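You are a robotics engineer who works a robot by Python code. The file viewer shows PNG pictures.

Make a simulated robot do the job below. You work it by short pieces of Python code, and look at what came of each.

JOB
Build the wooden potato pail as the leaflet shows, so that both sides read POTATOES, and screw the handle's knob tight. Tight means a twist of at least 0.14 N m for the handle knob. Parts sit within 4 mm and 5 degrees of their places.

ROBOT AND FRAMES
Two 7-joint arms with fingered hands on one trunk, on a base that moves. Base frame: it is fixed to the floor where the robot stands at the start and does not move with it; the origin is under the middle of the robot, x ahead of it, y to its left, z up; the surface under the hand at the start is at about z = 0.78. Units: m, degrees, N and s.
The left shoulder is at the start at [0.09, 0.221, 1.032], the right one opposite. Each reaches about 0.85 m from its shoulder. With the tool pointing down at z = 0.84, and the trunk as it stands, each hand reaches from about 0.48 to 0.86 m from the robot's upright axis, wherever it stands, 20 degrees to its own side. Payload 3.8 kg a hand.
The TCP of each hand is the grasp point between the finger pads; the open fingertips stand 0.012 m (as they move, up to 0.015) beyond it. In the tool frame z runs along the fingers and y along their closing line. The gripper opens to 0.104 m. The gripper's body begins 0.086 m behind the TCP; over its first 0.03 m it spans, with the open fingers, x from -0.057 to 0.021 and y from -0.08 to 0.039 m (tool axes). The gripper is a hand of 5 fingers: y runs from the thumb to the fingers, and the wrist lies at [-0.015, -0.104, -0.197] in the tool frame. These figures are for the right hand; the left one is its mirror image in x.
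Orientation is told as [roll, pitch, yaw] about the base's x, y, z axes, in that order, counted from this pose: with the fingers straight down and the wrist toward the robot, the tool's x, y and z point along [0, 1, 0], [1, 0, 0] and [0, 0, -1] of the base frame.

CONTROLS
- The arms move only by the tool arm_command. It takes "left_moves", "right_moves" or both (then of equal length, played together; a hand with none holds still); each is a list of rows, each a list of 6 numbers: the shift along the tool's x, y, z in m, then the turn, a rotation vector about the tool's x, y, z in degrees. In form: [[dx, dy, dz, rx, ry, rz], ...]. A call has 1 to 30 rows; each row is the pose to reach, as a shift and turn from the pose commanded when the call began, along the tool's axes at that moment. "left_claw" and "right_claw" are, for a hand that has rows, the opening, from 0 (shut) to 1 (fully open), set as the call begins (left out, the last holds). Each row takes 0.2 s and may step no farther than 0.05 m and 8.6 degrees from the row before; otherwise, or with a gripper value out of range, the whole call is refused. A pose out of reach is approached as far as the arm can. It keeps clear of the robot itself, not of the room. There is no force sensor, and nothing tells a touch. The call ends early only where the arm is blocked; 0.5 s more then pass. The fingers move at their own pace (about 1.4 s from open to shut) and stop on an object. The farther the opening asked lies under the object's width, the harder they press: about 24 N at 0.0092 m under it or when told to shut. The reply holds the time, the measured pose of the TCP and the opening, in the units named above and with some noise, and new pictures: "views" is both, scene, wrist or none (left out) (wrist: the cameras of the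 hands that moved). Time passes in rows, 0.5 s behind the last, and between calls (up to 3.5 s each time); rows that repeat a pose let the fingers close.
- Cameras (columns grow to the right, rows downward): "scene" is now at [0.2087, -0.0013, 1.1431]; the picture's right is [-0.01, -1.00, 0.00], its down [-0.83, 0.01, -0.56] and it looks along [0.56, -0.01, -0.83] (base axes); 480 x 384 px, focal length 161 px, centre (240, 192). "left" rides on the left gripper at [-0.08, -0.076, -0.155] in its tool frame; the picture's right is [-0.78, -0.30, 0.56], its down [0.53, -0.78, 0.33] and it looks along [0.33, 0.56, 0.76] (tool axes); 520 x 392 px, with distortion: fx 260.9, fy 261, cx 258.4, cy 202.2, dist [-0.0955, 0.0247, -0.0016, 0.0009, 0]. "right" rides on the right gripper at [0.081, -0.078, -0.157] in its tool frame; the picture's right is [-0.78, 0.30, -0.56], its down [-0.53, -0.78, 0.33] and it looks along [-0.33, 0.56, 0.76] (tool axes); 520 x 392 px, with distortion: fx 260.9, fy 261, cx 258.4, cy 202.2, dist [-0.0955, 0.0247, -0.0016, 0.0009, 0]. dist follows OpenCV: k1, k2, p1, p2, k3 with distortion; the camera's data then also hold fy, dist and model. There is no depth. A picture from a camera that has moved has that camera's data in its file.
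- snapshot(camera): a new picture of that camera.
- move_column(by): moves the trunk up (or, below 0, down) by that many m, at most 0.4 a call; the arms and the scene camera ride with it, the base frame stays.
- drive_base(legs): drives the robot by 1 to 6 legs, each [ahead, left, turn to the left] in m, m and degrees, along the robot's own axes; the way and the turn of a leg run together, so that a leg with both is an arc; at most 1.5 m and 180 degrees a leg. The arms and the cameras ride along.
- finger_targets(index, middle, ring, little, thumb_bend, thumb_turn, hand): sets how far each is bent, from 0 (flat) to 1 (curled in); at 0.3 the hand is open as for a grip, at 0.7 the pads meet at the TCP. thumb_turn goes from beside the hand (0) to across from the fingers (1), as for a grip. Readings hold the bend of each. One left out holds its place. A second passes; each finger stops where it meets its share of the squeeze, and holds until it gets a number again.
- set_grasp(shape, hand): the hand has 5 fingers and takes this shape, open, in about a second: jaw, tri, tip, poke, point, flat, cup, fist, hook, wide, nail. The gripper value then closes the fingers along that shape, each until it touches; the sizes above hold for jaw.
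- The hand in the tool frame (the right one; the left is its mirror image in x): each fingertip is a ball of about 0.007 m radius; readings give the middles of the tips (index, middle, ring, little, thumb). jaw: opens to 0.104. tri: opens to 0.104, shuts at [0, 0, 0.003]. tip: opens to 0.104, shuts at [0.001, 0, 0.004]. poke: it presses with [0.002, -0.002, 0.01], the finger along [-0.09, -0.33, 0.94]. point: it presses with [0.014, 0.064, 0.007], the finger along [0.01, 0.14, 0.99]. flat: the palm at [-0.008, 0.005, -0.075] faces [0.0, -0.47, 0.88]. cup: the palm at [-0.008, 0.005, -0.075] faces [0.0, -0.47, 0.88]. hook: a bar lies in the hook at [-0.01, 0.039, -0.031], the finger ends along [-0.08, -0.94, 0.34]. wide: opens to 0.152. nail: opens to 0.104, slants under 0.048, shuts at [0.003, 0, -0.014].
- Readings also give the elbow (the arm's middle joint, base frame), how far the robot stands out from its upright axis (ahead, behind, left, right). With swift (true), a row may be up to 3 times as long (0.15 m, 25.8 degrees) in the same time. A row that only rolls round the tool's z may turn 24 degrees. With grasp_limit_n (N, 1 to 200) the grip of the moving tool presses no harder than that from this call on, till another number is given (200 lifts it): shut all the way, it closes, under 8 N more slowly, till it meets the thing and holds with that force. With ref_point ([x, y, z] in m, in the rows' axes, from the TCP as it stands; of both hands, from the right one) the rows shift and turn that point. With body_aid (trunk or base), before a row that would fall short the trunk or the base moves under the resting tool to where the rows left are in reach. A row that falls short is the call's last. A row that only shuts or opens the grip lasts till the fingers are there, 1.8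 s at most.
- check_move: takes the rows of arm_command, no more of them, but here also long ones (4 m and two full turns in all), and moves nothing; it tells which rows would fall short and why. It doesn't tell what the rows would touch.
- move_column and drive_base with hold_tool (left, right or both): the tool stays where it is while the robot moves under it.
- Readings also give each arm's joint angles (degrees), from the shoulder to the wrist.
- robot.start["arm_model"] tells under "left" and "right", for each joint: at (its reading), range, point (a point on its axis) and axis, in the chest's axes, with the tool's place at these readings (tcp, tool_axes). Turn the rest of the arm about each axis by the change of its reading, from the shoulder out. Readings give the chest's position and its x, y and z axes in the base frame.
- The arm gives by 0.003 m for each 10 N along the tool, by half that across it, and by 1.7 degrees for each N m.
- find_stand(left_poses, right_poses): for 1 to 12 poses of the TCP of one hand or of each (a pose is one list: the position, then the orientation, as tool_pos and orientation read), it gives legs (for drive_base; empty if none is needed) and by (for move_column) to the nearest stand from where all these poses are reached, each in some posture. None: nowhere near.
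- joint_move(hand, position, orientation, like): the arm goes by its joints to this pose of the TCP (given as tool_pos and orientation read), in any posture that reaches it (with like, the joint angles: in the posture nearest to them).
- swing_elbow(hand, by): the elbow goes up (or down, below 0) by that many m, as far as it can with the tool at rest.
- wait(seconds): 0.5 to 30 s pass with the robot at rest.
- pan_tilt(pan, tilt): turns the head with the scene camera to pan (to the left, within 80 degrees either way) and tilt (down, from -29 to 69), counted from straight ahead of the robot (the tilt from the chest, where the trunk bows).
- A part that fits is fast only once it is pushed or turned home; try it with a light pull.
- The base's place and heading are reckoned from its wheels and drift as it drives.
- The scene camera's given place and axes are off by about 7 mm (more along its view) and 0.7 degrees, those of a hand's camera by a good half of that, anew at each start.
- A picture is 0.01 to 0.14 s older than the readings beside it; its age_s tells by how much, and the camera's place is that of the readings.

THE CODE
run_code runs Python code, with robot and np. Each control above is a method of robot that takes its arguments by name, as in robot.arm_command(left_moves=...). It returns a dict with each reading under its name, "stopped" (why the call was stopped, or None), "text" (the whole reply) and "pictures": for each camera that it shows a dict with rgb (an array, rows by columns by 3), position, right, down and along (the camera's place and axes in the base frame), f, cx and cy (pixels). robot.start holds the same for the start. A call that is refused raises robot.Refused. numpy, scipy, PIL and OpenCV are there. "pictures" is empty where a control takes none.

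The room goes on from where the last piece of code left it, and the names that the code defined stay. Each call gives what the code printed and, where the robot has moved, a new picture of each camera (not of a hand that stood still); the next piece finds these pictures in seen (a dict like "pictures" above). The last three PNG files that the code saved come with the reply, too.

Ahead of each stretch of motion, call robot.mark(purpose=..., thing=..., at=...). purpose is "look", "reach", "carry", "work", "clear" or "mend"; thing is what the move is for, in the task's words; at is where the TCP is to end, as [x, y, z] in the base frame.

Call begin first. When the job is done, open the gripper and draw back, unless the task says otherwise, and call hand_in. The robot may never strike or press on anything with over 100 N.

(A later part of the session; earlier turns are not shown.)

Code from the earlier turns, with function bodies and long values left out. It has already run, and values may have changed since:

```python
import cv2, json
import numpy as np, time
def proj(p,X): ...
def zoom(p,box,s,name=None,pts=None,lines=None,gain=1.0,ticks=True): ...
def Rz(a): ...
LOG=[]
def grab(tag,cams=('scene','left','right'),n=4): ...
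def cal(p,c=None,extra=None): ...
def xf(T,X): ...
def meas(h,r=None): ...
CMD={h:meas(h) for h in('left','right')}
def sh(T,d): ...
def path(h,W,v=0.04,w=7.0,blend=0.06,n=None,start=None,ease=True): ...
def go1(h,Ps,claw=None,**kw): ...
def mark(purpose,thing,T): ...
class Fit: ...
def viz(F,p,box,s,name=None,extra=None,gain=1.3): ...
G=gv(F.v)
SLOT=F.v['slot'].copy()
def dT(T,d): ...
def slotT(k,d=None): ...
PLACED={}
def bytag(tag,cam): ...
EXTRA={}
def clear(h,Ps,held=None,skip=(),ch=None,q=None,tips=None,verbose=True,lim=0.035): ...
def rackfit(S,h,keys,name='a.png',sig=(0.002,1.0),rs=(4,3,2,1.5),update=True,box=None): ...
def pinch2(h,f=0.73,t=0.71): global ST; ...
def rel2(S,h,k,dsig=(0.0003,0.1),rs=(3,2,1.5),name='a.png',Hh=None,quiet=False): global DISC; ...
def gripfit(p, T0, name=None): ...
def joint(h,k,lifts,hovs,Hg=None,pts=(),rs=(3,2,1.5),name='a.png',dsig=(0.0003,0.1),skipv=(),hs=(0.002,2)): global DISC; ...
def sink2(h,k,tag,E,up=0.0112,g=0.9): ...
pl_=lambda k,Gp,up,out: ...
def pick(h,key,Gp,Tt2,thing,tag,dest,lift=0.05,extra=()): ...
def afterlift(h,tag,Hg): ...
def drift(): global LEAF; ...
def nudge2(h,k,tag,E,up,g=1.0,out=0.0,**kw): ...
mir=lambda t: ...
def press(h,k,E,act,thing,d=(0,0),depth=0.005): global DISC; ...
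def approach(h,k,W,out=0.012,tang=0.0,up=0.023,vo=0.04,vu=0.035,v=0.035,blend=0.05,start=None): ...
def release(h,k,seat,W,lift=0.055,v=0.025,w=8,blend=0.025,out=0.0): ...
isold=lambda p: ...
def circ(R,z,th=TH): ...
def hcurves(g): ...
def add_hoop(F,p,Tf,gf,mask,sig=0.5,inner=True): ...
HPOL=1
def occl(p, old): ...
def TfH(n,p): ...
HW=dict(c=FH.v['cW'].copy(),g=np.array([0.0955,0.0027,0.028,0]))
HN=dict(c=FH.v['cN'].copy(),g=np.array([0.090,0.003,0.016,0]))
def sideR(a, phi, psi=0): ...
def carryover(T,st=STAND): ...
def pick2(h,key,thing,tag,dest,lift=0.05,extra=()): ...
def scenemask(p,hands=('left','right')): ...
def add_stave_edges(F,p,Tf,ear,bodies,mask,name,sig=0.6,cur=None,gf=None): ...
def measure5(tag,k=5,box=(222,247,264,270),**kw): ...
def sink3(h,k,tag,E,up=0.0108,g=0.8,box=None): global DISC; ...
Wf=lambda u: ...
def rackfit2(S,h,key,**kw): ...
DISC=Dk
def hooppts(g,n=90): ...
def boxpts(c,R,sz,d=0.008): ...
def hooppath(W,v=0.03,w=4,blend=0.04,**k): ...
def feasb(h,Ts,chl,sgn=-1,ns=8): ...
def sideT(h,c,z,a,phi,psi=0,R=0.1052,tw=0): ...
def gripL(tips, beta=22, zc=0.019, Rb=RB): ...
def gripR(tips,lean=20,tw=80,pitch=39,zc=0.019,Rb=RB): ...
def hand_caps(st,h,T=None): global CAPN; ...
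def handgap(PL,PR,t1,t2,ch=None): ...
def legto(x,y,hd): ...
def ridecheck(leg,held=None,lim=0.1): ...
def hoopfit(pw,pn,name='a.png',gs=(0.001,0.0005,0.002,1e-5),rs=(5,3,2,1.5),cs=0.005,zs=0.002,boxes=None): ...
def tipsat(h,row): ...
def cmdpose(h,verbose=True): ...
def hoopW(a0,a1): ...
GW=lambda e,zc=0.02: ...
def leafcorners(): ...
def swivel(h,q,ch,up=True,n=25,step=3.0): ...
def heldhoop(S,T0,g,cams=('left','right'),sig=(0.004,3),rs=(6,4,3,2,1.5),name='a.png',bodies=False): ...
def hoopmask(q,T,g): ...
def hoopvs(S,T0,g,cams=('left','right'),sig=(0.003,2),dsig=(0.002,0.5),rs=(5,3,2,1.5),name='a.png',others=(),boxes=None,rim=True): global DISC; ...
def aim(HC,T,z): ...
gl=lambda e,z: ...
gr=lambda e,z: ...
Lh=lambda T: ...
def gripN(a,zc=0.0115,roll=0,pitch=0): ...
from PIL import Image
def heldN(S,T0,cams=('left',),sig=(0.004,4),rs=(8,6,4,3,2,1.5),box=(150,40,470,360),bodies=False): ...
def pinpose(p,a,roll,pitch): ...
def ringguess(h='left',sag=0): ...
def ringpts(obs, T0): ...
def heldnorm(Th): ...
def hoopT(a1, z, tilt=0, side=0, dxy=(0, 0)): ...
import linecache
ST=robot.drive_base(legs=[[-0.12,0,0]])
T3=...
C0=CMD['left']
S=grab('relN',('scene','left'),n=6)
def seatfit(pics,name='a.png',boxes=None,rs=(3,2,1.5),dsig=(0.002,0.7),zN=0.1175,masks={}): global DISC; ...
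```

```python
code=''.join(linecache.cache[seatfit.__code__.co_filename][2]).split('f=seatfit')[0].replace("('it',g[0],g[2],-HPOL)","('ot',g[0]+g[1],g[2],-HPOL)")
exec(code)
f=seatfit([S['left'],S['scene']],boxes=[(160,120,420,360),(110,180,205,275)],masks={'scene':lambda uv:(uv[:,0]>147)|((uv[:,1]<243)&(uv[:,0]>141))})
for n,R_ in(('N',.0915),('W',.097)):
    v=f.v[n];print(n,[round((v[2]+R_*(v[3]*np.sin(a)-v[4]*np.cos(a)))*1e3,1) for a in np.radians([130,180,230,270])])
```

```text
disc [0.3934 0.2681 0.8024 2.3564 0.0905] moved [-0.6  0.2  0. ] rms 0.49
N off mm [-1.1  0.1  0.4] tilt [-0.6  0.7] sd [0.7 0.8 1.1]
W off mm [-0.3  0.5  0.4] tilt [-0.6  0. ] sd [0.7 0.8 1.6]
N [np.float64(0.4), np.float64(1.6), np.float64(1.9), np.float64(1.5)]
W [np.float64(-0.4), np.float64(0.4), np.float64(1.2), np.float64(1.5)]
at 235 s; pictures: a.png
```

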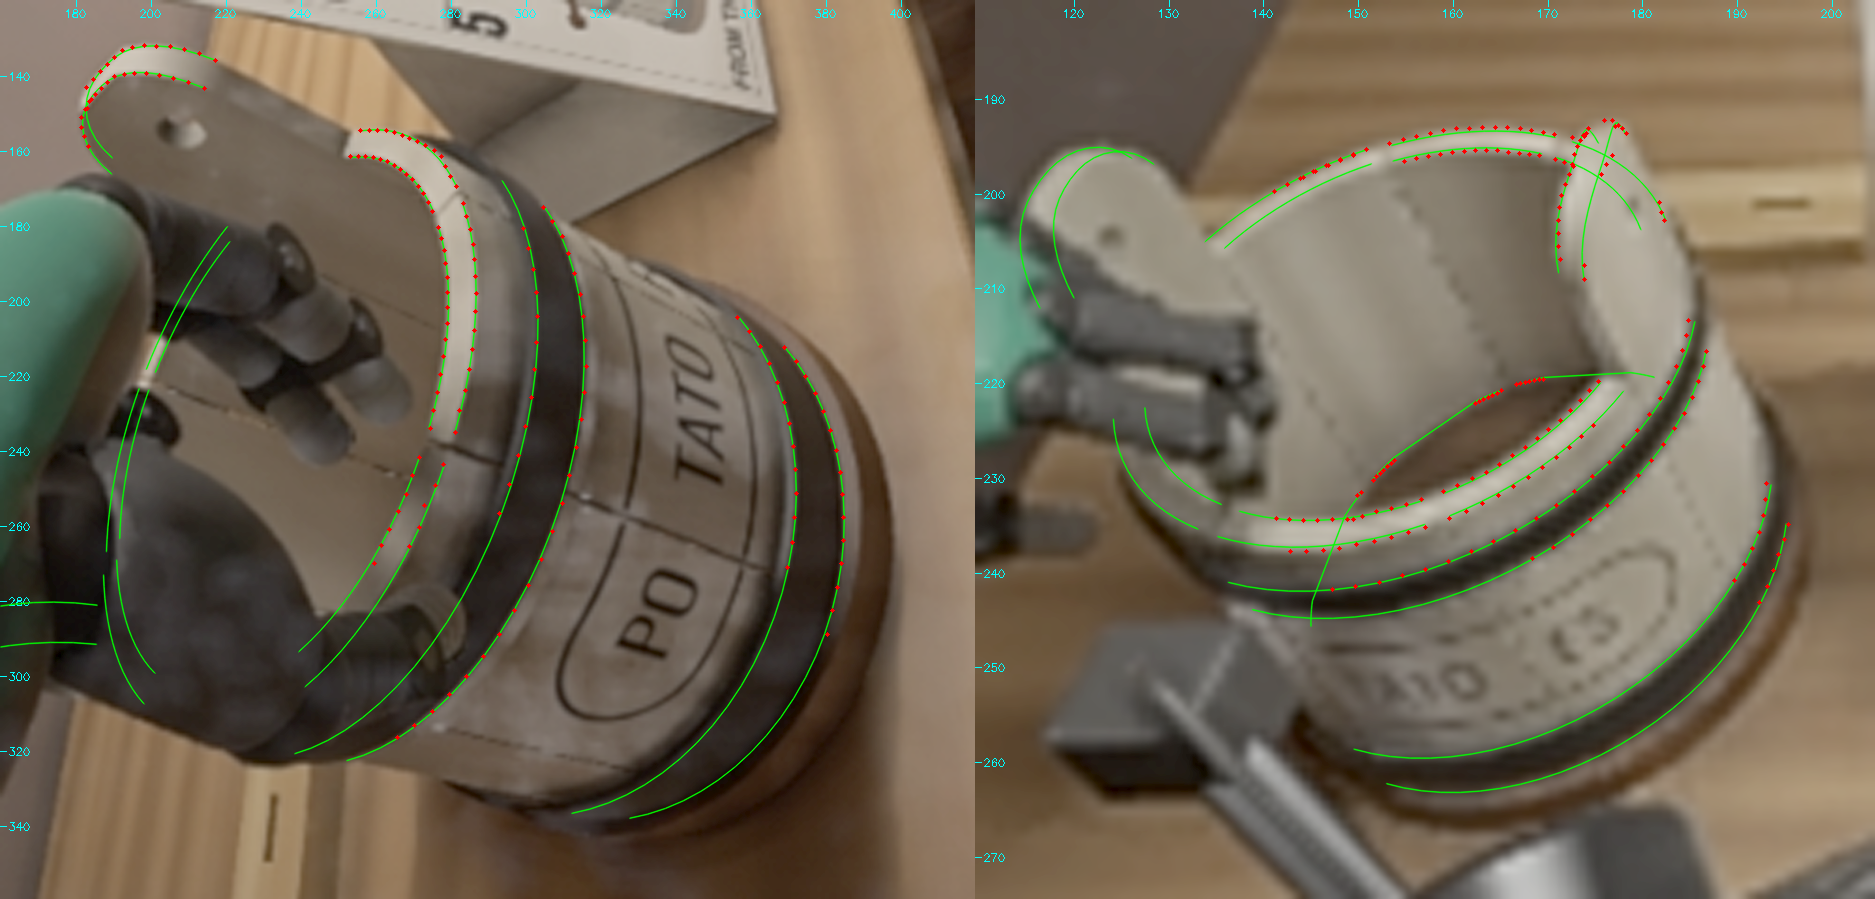

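```python
EXTRA['hoopN']=xf((DISC[:3]+[0,0,0.1178],np.eye(3)),hooppts(HN['g']));EXTRA['hoopW']=xf((DISC[:3].copy(),np.eye(3)),hooppts(HW['g']))
e=meas('left')[0]-CMD['left'][0];th=np.array(ST['left_fingertips'][4])
def thumbat(a,r,z,R=None):
    R=CMD['left'][1] if R is None else R
    return (DISC[:3]+[r*np.cos(np.radians(a)),r*np.sin(np.radians(a)),z]-R@th,R)
for a in(142,148,154):
    R=Rz(a-142+8)@CMD['left'][1]
    Ps=path('left',[thumbat(a,0.0958,0.153,R),thumbat(a,0.0958,0.141,R)],v=0.006,w=4,blend=0.005)
    clear('left',Ps,lim=0.025);print(np.round(np.linalg.norm((xf(Ps[-1],np.array(ST['left_fingertips'])[:2])-DISC[:3])[:,:2],axis=1),4))
```

```text
left 6 rows; ik err 0.0 q end [ 77. 103. -93. 125. 123. -30. -69.] | slot3-thb -3@4, hoopN-thb -2@5, slot4-f0 6@0, slot2-f3 15@5
[0.0609 0.0505]
left 8 rows; ik err 0.0 q end [ 72. 105. -90. 130. 112. -23. -54.] | hoopN-thb -3@7, slot3-thb -3@6, slot4-f0 6@0, slot2-f3 21@0
[0.0609 0.0505]
left 9 rows; ik err 0.0 q end [ 66. 106. -85. 134.  93. -18. -32.] | slot3-thb -2@7, hoopN-thb -2@8, slot4-thb 1@7, slot2-f3 22@0
[0.0609 0.0505]
at 235 s; pictures: none, as the robot has not moved
```

```python
R=Rz(5)@CMD['left'][1]
Ps=path('left',[thumbat(142,0.0962,0.150,R),thumbat(142,0.0958,0.1345,R)],v=0.006,w=4,blend=0.005)
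mark('work','narrow hoop',Ps[-1])
go1('left',Ps);print(ST['left_fingertips'],ST['left_bend'])
tp=xf(meas('left'),np.array(ST['left_fingertips'])[4])-DISC[:3];print(np.hypot(*tp[:2]),tp[2])
S=grab('pressN',('scene','left'),n=6)
f=seatfit([S['left'],S['scene']],boxes=[(160,120,420,360),(110,180,205,275)],masks={'scene':lambda uv:(uv[:,0]>147)|((uv[:,1]<243)&(uv[:,0]>143))})
for n,R_ in(('N',.0915),('W',.097)):
    v=f.v[n];print(n,[round(float(v[2]+R_*(v[3]*np.sin(a)-v[4]*np.cos(a)))*1e3,1) for a in np.radians([130,180,230,270])])
```

```text
t 237.0 stopped None base [-0.0575, 0.0047, -0.1] chest [-0.0672, 0.0049, 1.2216]
  left [0.3271, 0.3067, 0.9455] [11.9, -12.6, -63.8] open 0.0355 err mm [-0.5  0.2  0.2] deg [-0.1  0.3  0. ] q [77.3, 101.8, -94.1, 123.0, 126.4, -32.0, -74.6]
[[-0.0081, 0.0235, 0.0037], [0.0083, 0.0235, 0.0039], [0.0249, -0.0069, -0.0556], [0.0356, -0.0089, -0.0612], [0.0009, -0.0254, 0.0032]] [0.57, 0.57, 0.95, 0.96, 0.56, 1.0]
0.0970768668171226 0.13471995134100112
disc [0.3938 0.2685 0.8025 2.2972 0.0905] moved [0.4 0.4 0.2] rms 0.44
N off mm [-0.3  0.3  0.1] tilt [0.3 1.6] sd [0.7 0.8 1.2]
W off mm [-0.8  1.1  0.6] tilt [-0.7  0.2] sd [0.7 0.8 1.6]
N [2.1, 2.6, 1.4, -0.3]
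W [-0.1, 0.9, 1.7, 1.7]
at 237 s; pictures: scene, left, a.png
```

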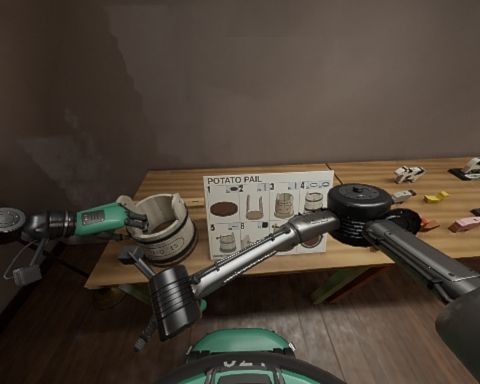

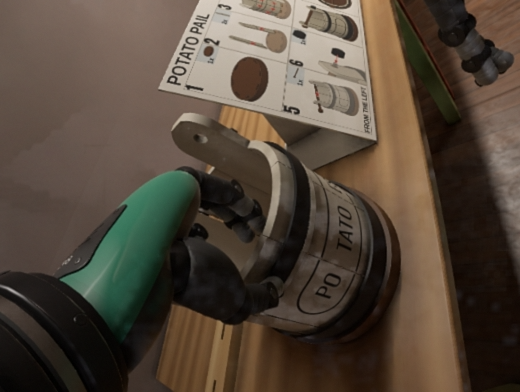

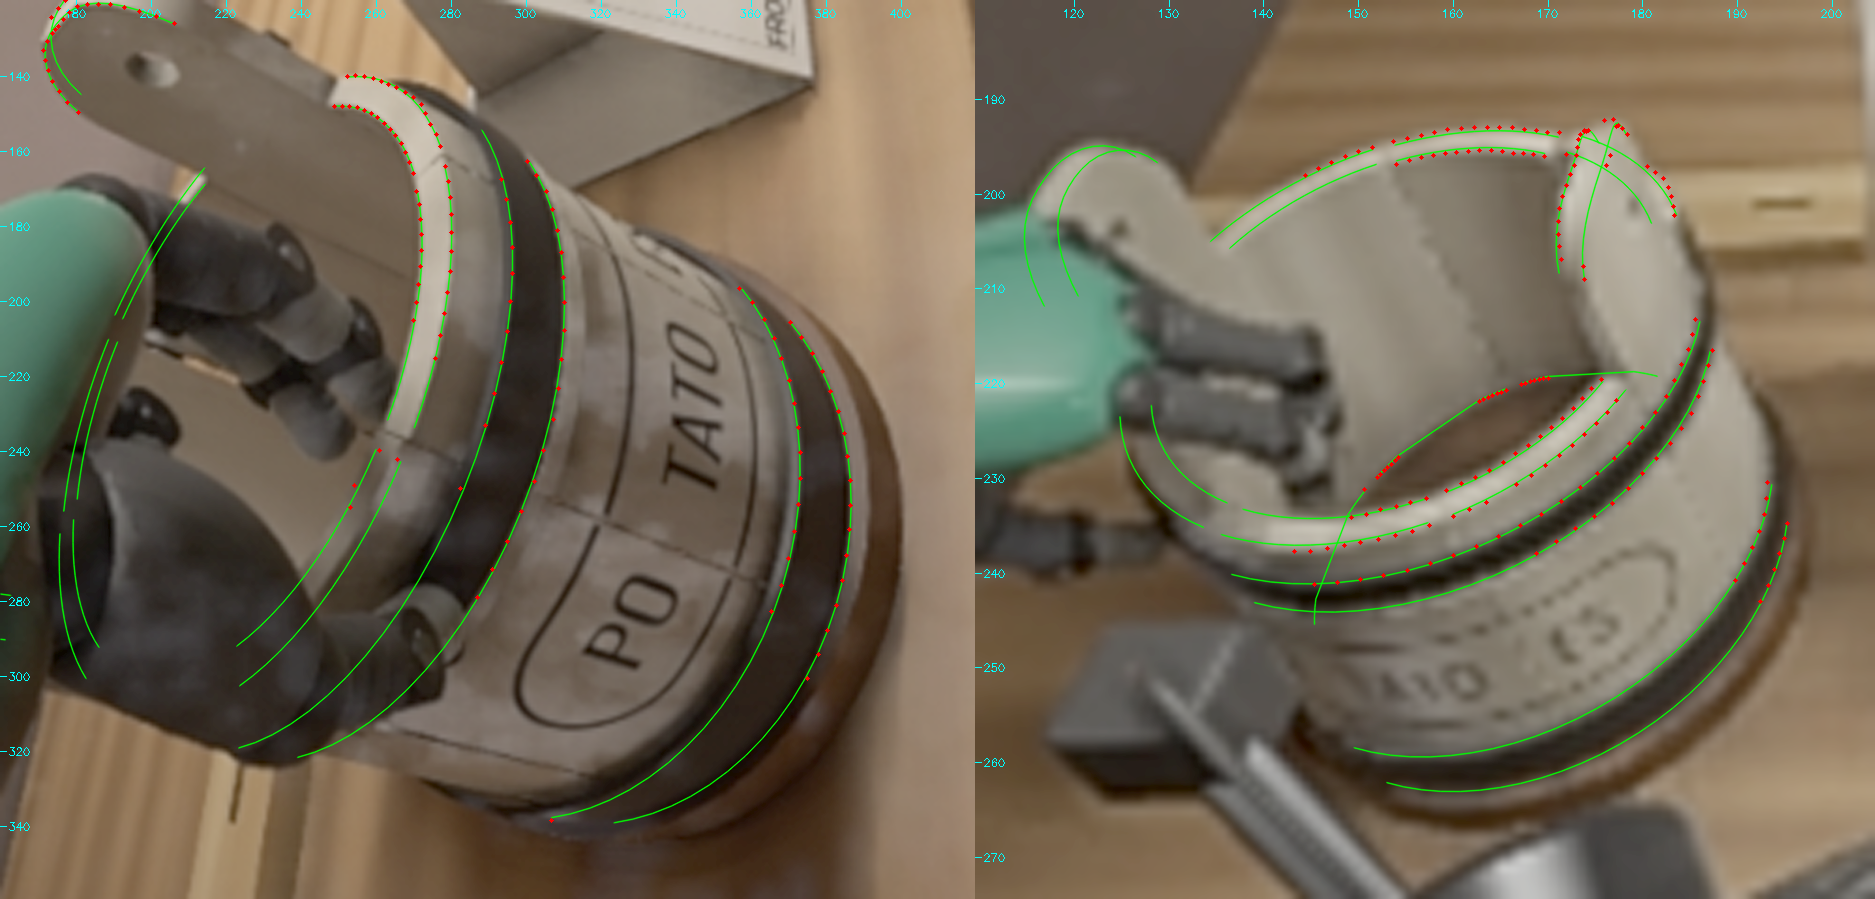

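```python
Ps=[thumbat(142,0.0958,0.140,R),thumbat(142,0.0945,0.1455,R),thumbat(142,0.0925,0.147,R),thumbat(142,0.0922,0.143,R),thumbat(142,0.0922,0.139,R),thumbat(142,0.0922,0.1355,R)]
go1('left',Ps);print(ST['left_fingertips'],ST['left_bend'])
tp=xf(meas('left'),np.array(ST['left_fingertips'])[4])-DISC[:3];print(np.hypot(*tp[:2]),tp[2])
S=grab('press2N',('scene','left'),n=6)
f=seatfit([S['left'],S['scene']],boxes=[(160,120,420,360),(110,180,205,275)],masks={'scene':lambda uv:(uv[:,0]>147)|((uv[:,1]<243)&(uv[:,0]>143))})
for n,R_ in(('N',.0915),('W',.097)):
    v=f.v[n];print(n,[round(float(v[2]+R_*(v[3]*np.sin(a)-v[4]*np.cos(a)))*1e3,1) for a in np.radians([130,180,230,270])])
zoom(S['left'],(200,190,340,330),7,'b.png',gain=1.8);
```

```text
t 238.7 stopped None base [-0.0575, 0.0047, -0.1] chest [-0.0667, 0.0037, 1.2215]
  left [0.3311, 0.3064, 0.9451] [11.8, -12.5, -63.7] open 0.0363 err mm [ 0.3  1.6 -1.3] deg [-0.   0.4  0.1] q [77.0, 100.8, -93.4, 122.4, 125.7, -32.1, -73.5]
[[-0.0081, 0.0235, 0.0037], [0.0083, 0.0235, 0.0039], [0.0249, -0.0069, -0.0556], [0.0356, -0.0089, -0.0612], [-0.0009, -0.0282, 0.0035]] [0.57, 0.57, 0.95, 0.96, 0.56, 1.0]
0.09690871220814858 0.13293102901736487
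disc [0.3942 0.2683 0.8027 2.1817 0.0905] moved [ 0.5 -0.2  0.2] rms 0.4
N off mm [0.6 0.1 0.2] tilt [0.8 2.5] sd [0.7 0.8 1.3]
W off mm [-0.9  0.9  0.4] tilt [-0.2  0.2] sd [0.7 0.8 1.7]
N [3.7, 4.1, 1.8, -1.1]
W [0.4, 0.8, 1.0, 0.8]
at 239 s; pictures: scene, left, a.png, b.png
```

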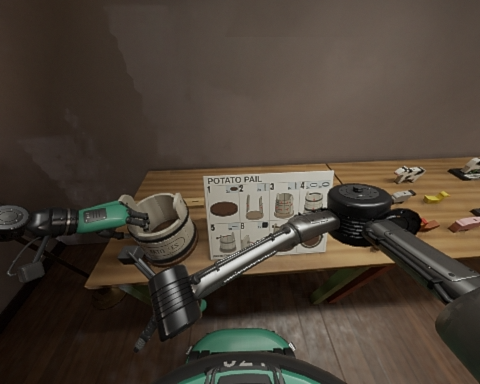

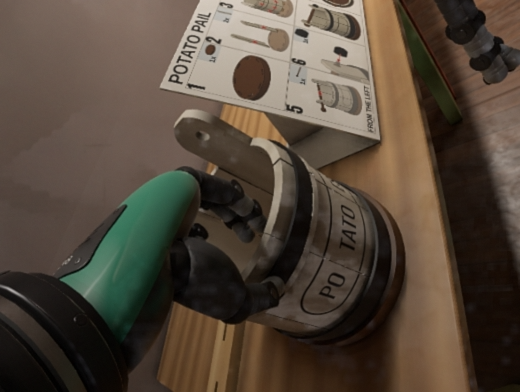

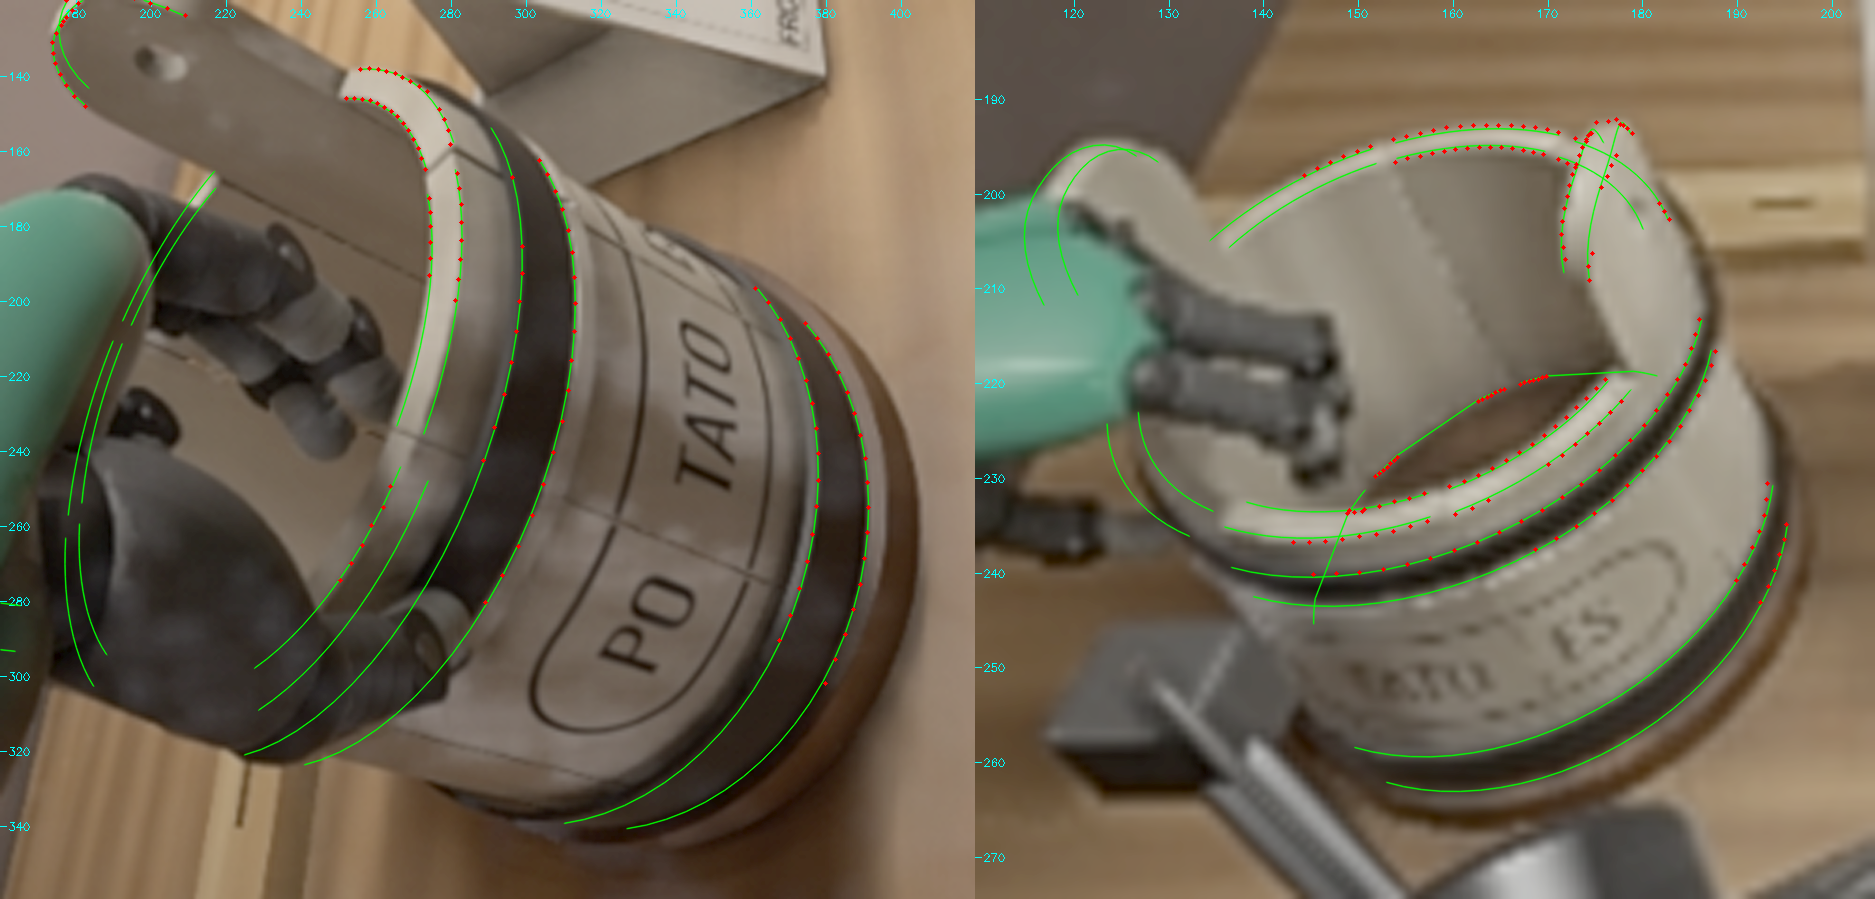

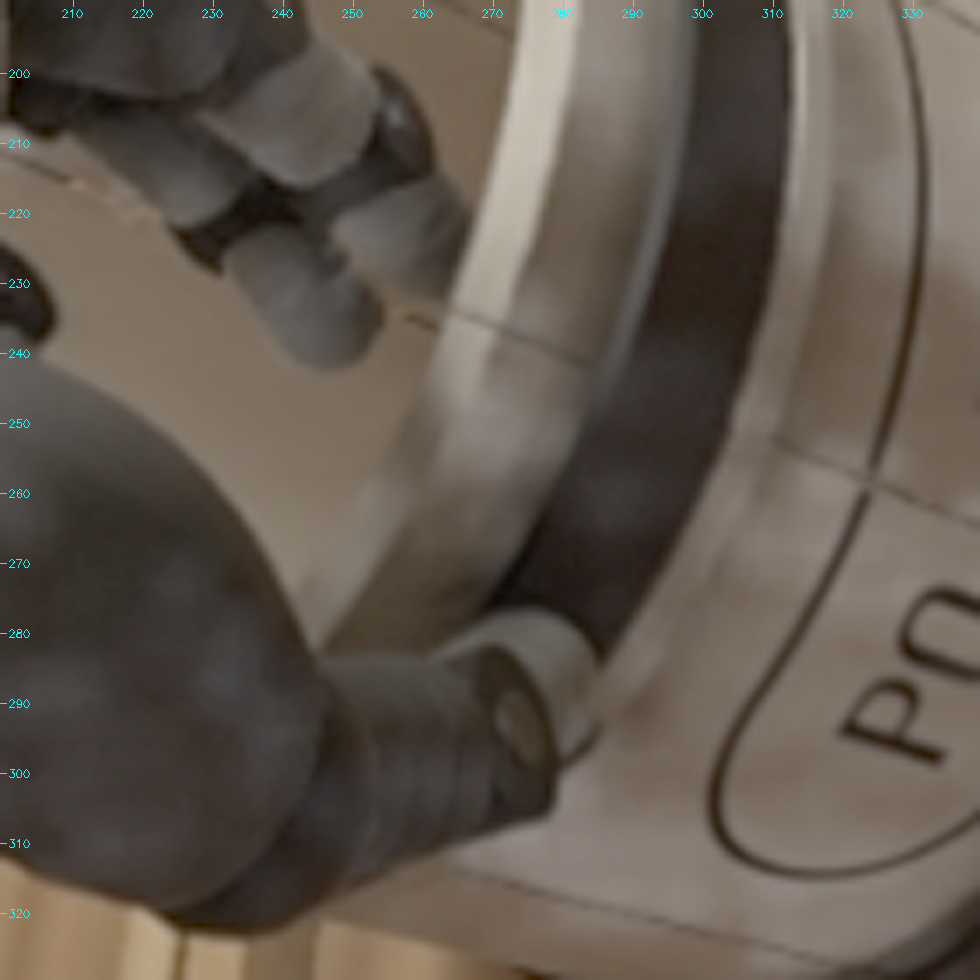

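```python
Ps=path('left',[thumbat(142,0.102,0.137,R),thumbat(142,0.106,0.165,R)],v=0.008,blend=0.006)
mark('clear','narrow hoop',Ps[-1])
go1('left',Ps);print(ST['left_fingertips'],ST['left_bend'])
S=grab('offN',('scene','left'),n=6)
def seatrep(f):
    for n,R_ in(('N',.0915),('W',.097)):
        v=f.v[n];print(n,[round(float(v[2]+R_*(v[3]*np.sin(a)-v[4]*np.cos(a)))*1e3,1) for a in np.radians([130,180,230,270])])
    for j in sorted(PLACED):print(j,np.round(f.v['pl%d'%j][:3]*1e3,1),np.round(np.degrees(f.v['pl%d'%j][3:]),1))
f=seatfit([S['left'],S['scene']],boxes=[(160,120,420,360),(110,180,205,275)],rs=(4,3,2,1.5),masks={'scene':lambda uv:(uv[:,0]>147)|((uv[:,1]<243)&(uv[:,0]>143))});seatrep(f)
Image.fromarray(np.hstack([zoom(p,(200,130,400,340),4.6,gain=1.7) for p in(bytag('relN','left'),S['left'])])).save('b.png')
```

```text
t 241.1 stopped None base [-0.0575, 0.0047, -0.1] chest [-0.0683, 0.0035, 1.2224]
  left [0.3196, 0.3128, 0.9761] [12.0, -12.6, -64.0] open 0.0356 err mm [-0.9 -0.2 -0. ] deg [-0.   0.2 -0.2] q [78.3, 105.5, -90.1, 125.1, 127.0, -36.4, -72.4]
[[-0.0081, 0.0235, 0.0037], [0.0083, 0.0235, 0.0039], [0.0249, -0.0069, -0.0556], [0.0356, -0.0089, -0.0612], [0.0, -0.0248, 0.003]] [0.57, 0.57, 0.95, 0.96, 0.56, 1.0]
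disc [0.3949 0.2669 0.8024 2.2138 0.0905] moved [ 0.6 -1.4 -0.3] rms 0.44
N off mm [-0.4 -0.4 -0.8] tilt [-0.9  1.3] sd [0.7 0.8 1.2]
W off mm [-1.6  1.1 -2.6] tilt [-1.2  0.2] sd [0.7 0.8 1.6]
N [-0.5, 1.3, 1.6, 0.6]
W [-3.9, -2.2, -0.7, -0.5]
0 [ 0.3 -0.1  0.3] [-0.2 -0.5  0.8]
1 [-0.1 -0.  -0.1] [-0.   0.4  0.2]
2 [ 0. -0.  0.] [-0.  0.  0.]
3 [ 0.  -0.  -0.1] [0.  0.1 0. ]
4 [ 0. -0.  0.] [0.  0.2 0.1]
5 [-0.1 -0.1  0. ] [ 0.1 -0.2  0.5]
6 [ 0.  -0.  -0.7] [ 0.1 -0.3  0.4]
7 [0.2 0.1 0.3] [ 0.1 -0.4 -0.6]
at 241 s; pictures: scene, left, a.png, b.png
```

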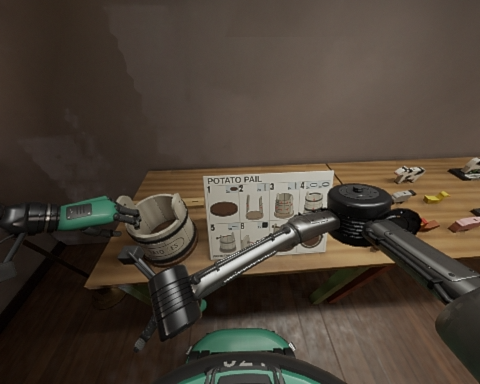

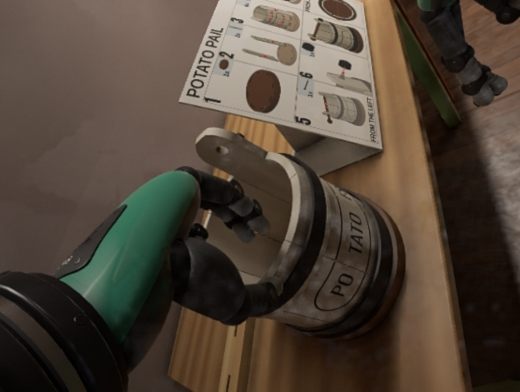

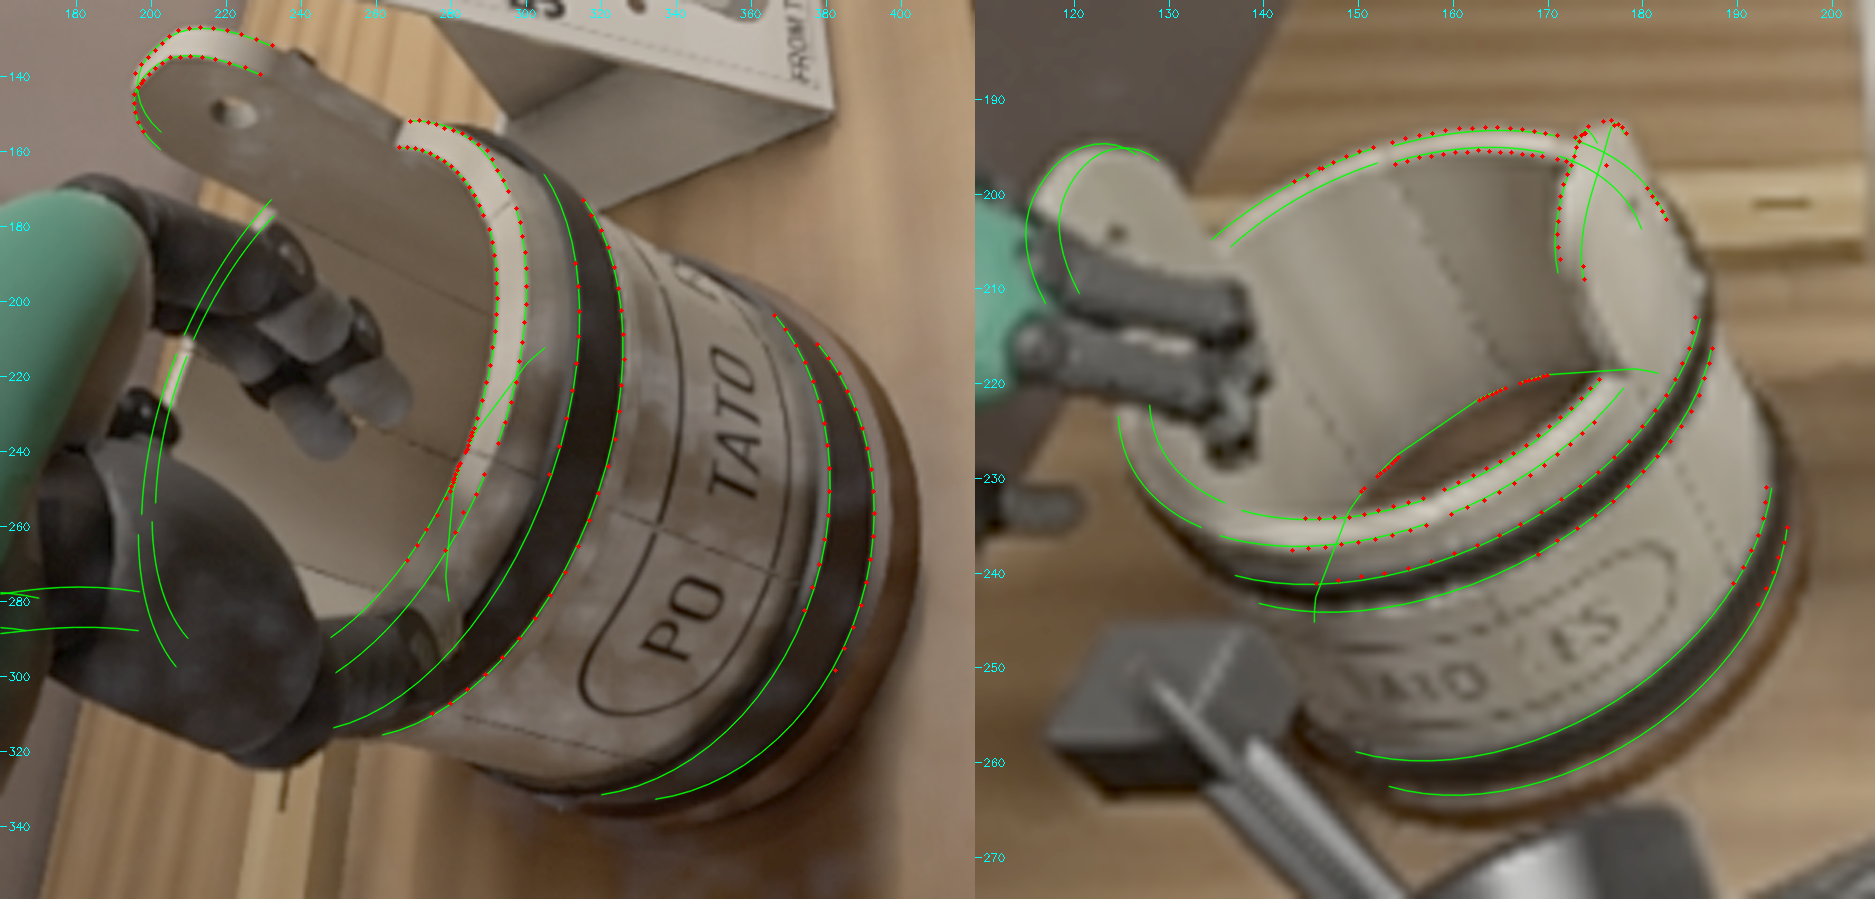

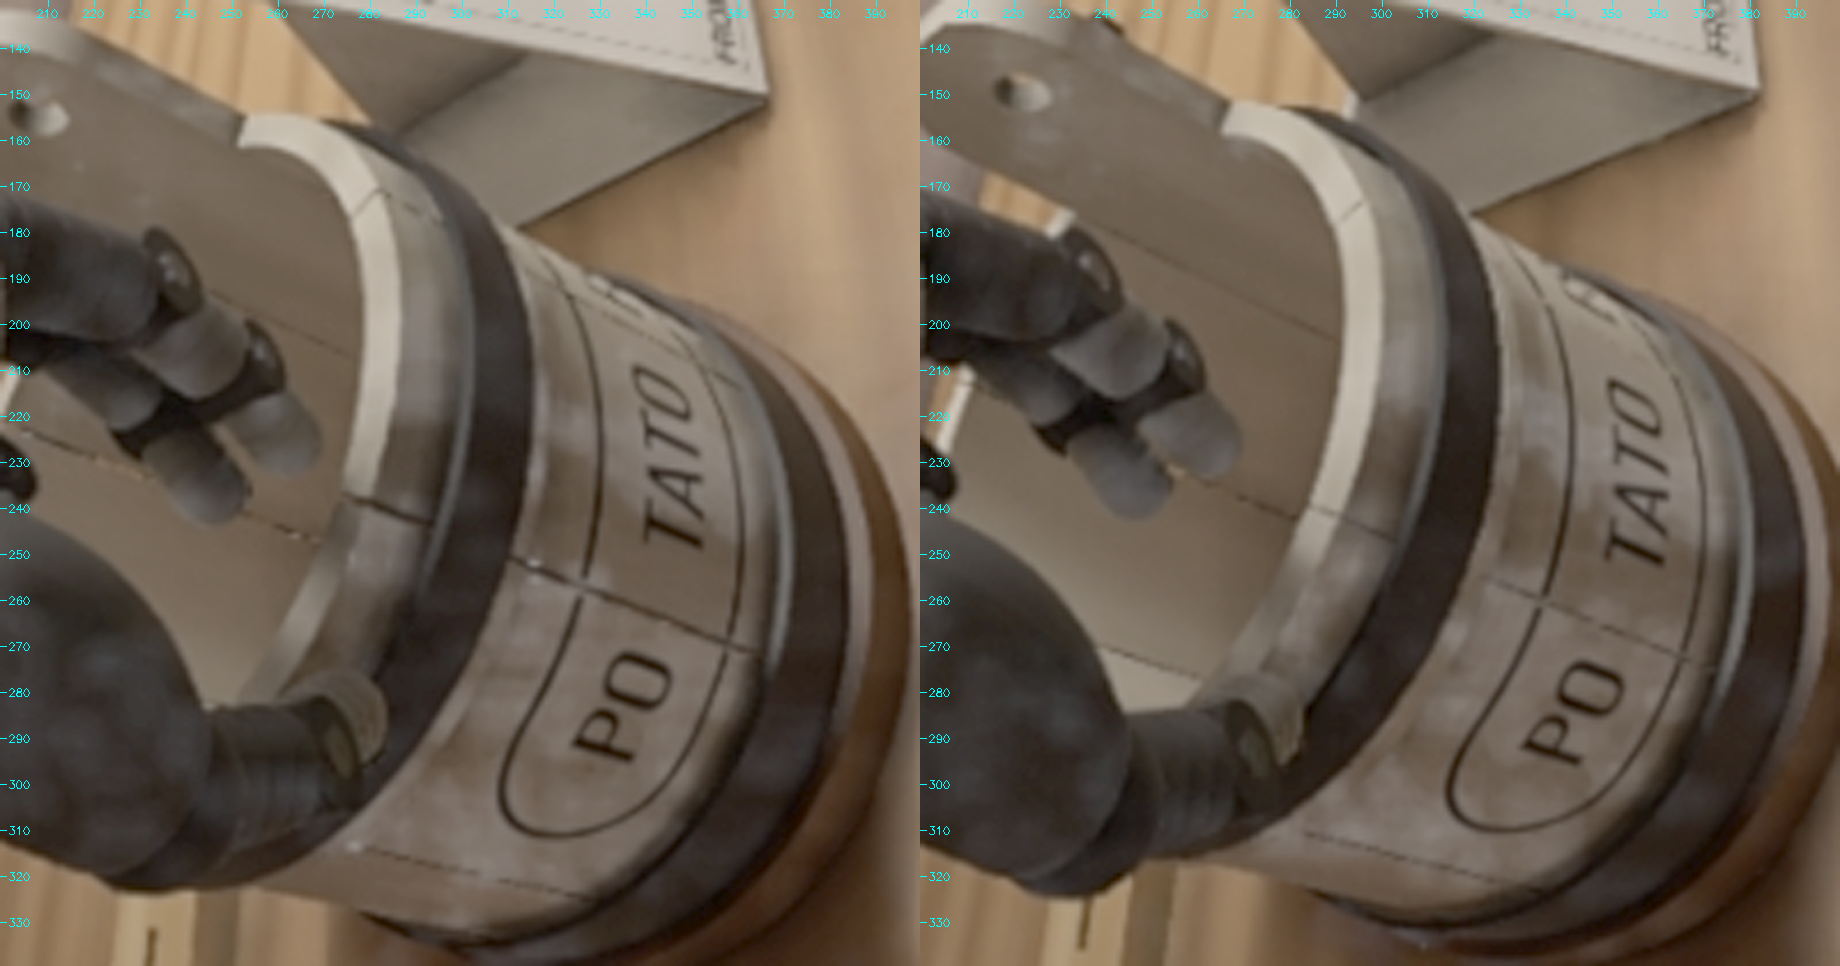

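```python
def seers(c,n=12,marg=8):
    res=[]
    for i,p in enumerate(LOG):
        q=cal(p);d=c-np.array(q['position']);z=d@q['along']
        if z>0.05 and np.linalg.norm(d)/z<1.9:
            uv=proj(q,c[None])[0];H_,W_=p['rgb'].shape[:2]
            if marg<uv[0]<W_-marg and marg<uv[1]<H_-marg: res.append((round(p['f']/z),i,p['tag'],p['cam'],np.round(uv).astype(int).tolist()))
    res.sort(key=lambda a:-a[0]);return res[:n]
for r in seers(np.array([0.45,-0.52,0.81]),25):print(r)
print()
for r in seers(np.array([0.739,-0.128,0.79]),25):print(r)
```

```text
(538, 2, 'start', 'right', [336, 368])
(510, 189, 'atA', 'right', [378, 370])
(448, 183, 'seat4', 'right', [496, 378])
(441, 180, 'sinkTATOR', 'right', [490, 377])
(435, 176, 'hovTATOR2', 'right', [485, 377])
(426, 175, 'hovTATOR', 'right', [482, 368])
(403, 125, 'seat0', 'left', [65, 367])
(400, 5, 'up', 'right', [269, 356])
(399, 117, 'hovTATO', 'left', [75, 375])
(396, 123, 'sinkTATO', 'left', [71, 365])
(394, 121, 'hovTATO3', 'left', [73, 365])
(393, 119, 'hovTATO2', 'left', [73, 364])
(384, 0, 'start', 'scene', [437, 183])
(358, 206, 'overHoop', 'left', [434, 48])
(338, 241, 'lowN', 'left', [299, 10])
(321, 238, 'overN', 'left', [321, 29])
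(313, 24, 'pressEarL', 'left', [196, 41])
(312, 18, 'inEarL', 'left', [200, 38])
(311, 20, 'hov2EarL', 'left', [200, 40])
(311, 30, 'in3EarL', 'left', [204, 40])
(311, 32, 'in4EarL', 'left', [204, 39])
(310, 26, 'pullEarL', 'left', [197, 42])
(309, 22, 'in2EarL', 'left', [197, 43])
(309, 34, 'hov5EarL', 'left', [204, 40])
(307, 16, 'hovEarL', 'left', [200, 44])

(1142, 201, 'sqHoop', 'right', [324, 165])
(1099, 200, 'sqHoop', 'left', [478, 152])
(1083, 204, 'liftHoop', 'right', [319, 166])
(1044, 203, 'liftHoop', 'left', [469, 159])
(1027, 198, 'preHoop3', 'right', [307, 156])
(1004, 192, 'preHoop', 'right', [339, 118])
(1004, 195, 'preHoop2', 'right', [339, 118])
(991, 197, 'preHoop3', 'left', [468, 164])
(913, 155, 'atESR', 'right', [144, 95])
(883, 96, 'atES', 'right', [37, 61])
(864, 171, 'atTATOR', 'right', [97, 91])
(861, 191, 'preHoop', 'left', [443, 135])
(861, 194, 'preHoop2', 'left', [443, 135])
(848, 154, 'preESR', 'right', [134, 104])
(844, 147, 'hovPOL', 'right', [135, 105])
(804, 170, 'preTATOR', 'right', [95, 100])
(794, 156, 'liftESR', 'right', [116, 115])
(737, 172, 'liftTATOR', 'right', [92, 124])
(589, 99, 'outES', 'right', [53, 146])
(589, 102, 'rwait3', 'right', [53, 146])
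(589, 105, 'resume', 'right', [53, 146])
(589, 133, 'preDrive', 'right', [53, 146])
(560, 1, 'start', 'left', [438, 39])
(555, 136, 'postDrive', 'right', [200, 306])
(535, 189, 'atA', 'right', [301, 143])
at 241 s; pictures: none, as the robot has not moved
```

```python
def crops(idx,c,half,s,name,gain=1.6,cols=4,lines=None):
    ims=[]
    for i in idx:
        p=LOG[i] if isinstance(i,int) else i;q=cal(p);uv=proj(q,np.array(c)[None])[0];H_,W_=p['rgb'].shape[:2]
        x0=int(np.clip(uv[0]-half,0,W_-2*half));y0=int(np.clip(uv[1]-half,0,H_-2*half))
        im=zoom(q,(x0,y0,x0+2*half,y0+2*half),s,gain=gain,lines=lines).copy();cv2.putText(im,p['tag']+' '+p['cam'],(30,im.shape[0]-8),0,0.6,(255,255,0),1);ims.append(im)
    while len(ims)%cols:ims.append(ims[0]*0)
    Image.fromarray(np.vstack([np.hstack(ims[i:i+cols]) for i in range(0,len(ims),cols)])).save(name)
crops([201,200,204,203,198,192,155,96],[0.739,-0.128,0.79],30,8,'a.png',gain=2.0)
crops([0,187,212,206,241,238],[0.45,-0.52,0.81],55,6,'b.png',cols=3,gain=1.4)
print([(i,p['tag']) for i,p in enumerate(LOG) if p['cam']=='scene' and i>180])
```

```text
[(181, 'seat4'), (184, 'staves'), (187, 'atA'), (190, 'preHoop'), (193, 'preHoop2'), (196, 'preHoop3'), (199, 'sqHoop'), (202, 'liftHoop'), (205, 'overHoop'), (208, 'lowHoop'), (211, 'seatHoop'), (214, 'offHoop'), (217, 'c2a'), (220, 'preN'), (222, 'pinchN'), (224, 'liftN'), (227, 'liftN2'), (228, 'reN'), (230, 'pinchN2'), (232, 'liftN3'), (234, 'highN'), (237, 'overN'), (240, 'lowN'), (243, 'low2N'), (246, 'low3N'), (248, 'relN'), (250, 'pressN'), (252, 'press2N'), (254, 'offN')]
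at 241 s; pictures: a.png, b.png
```

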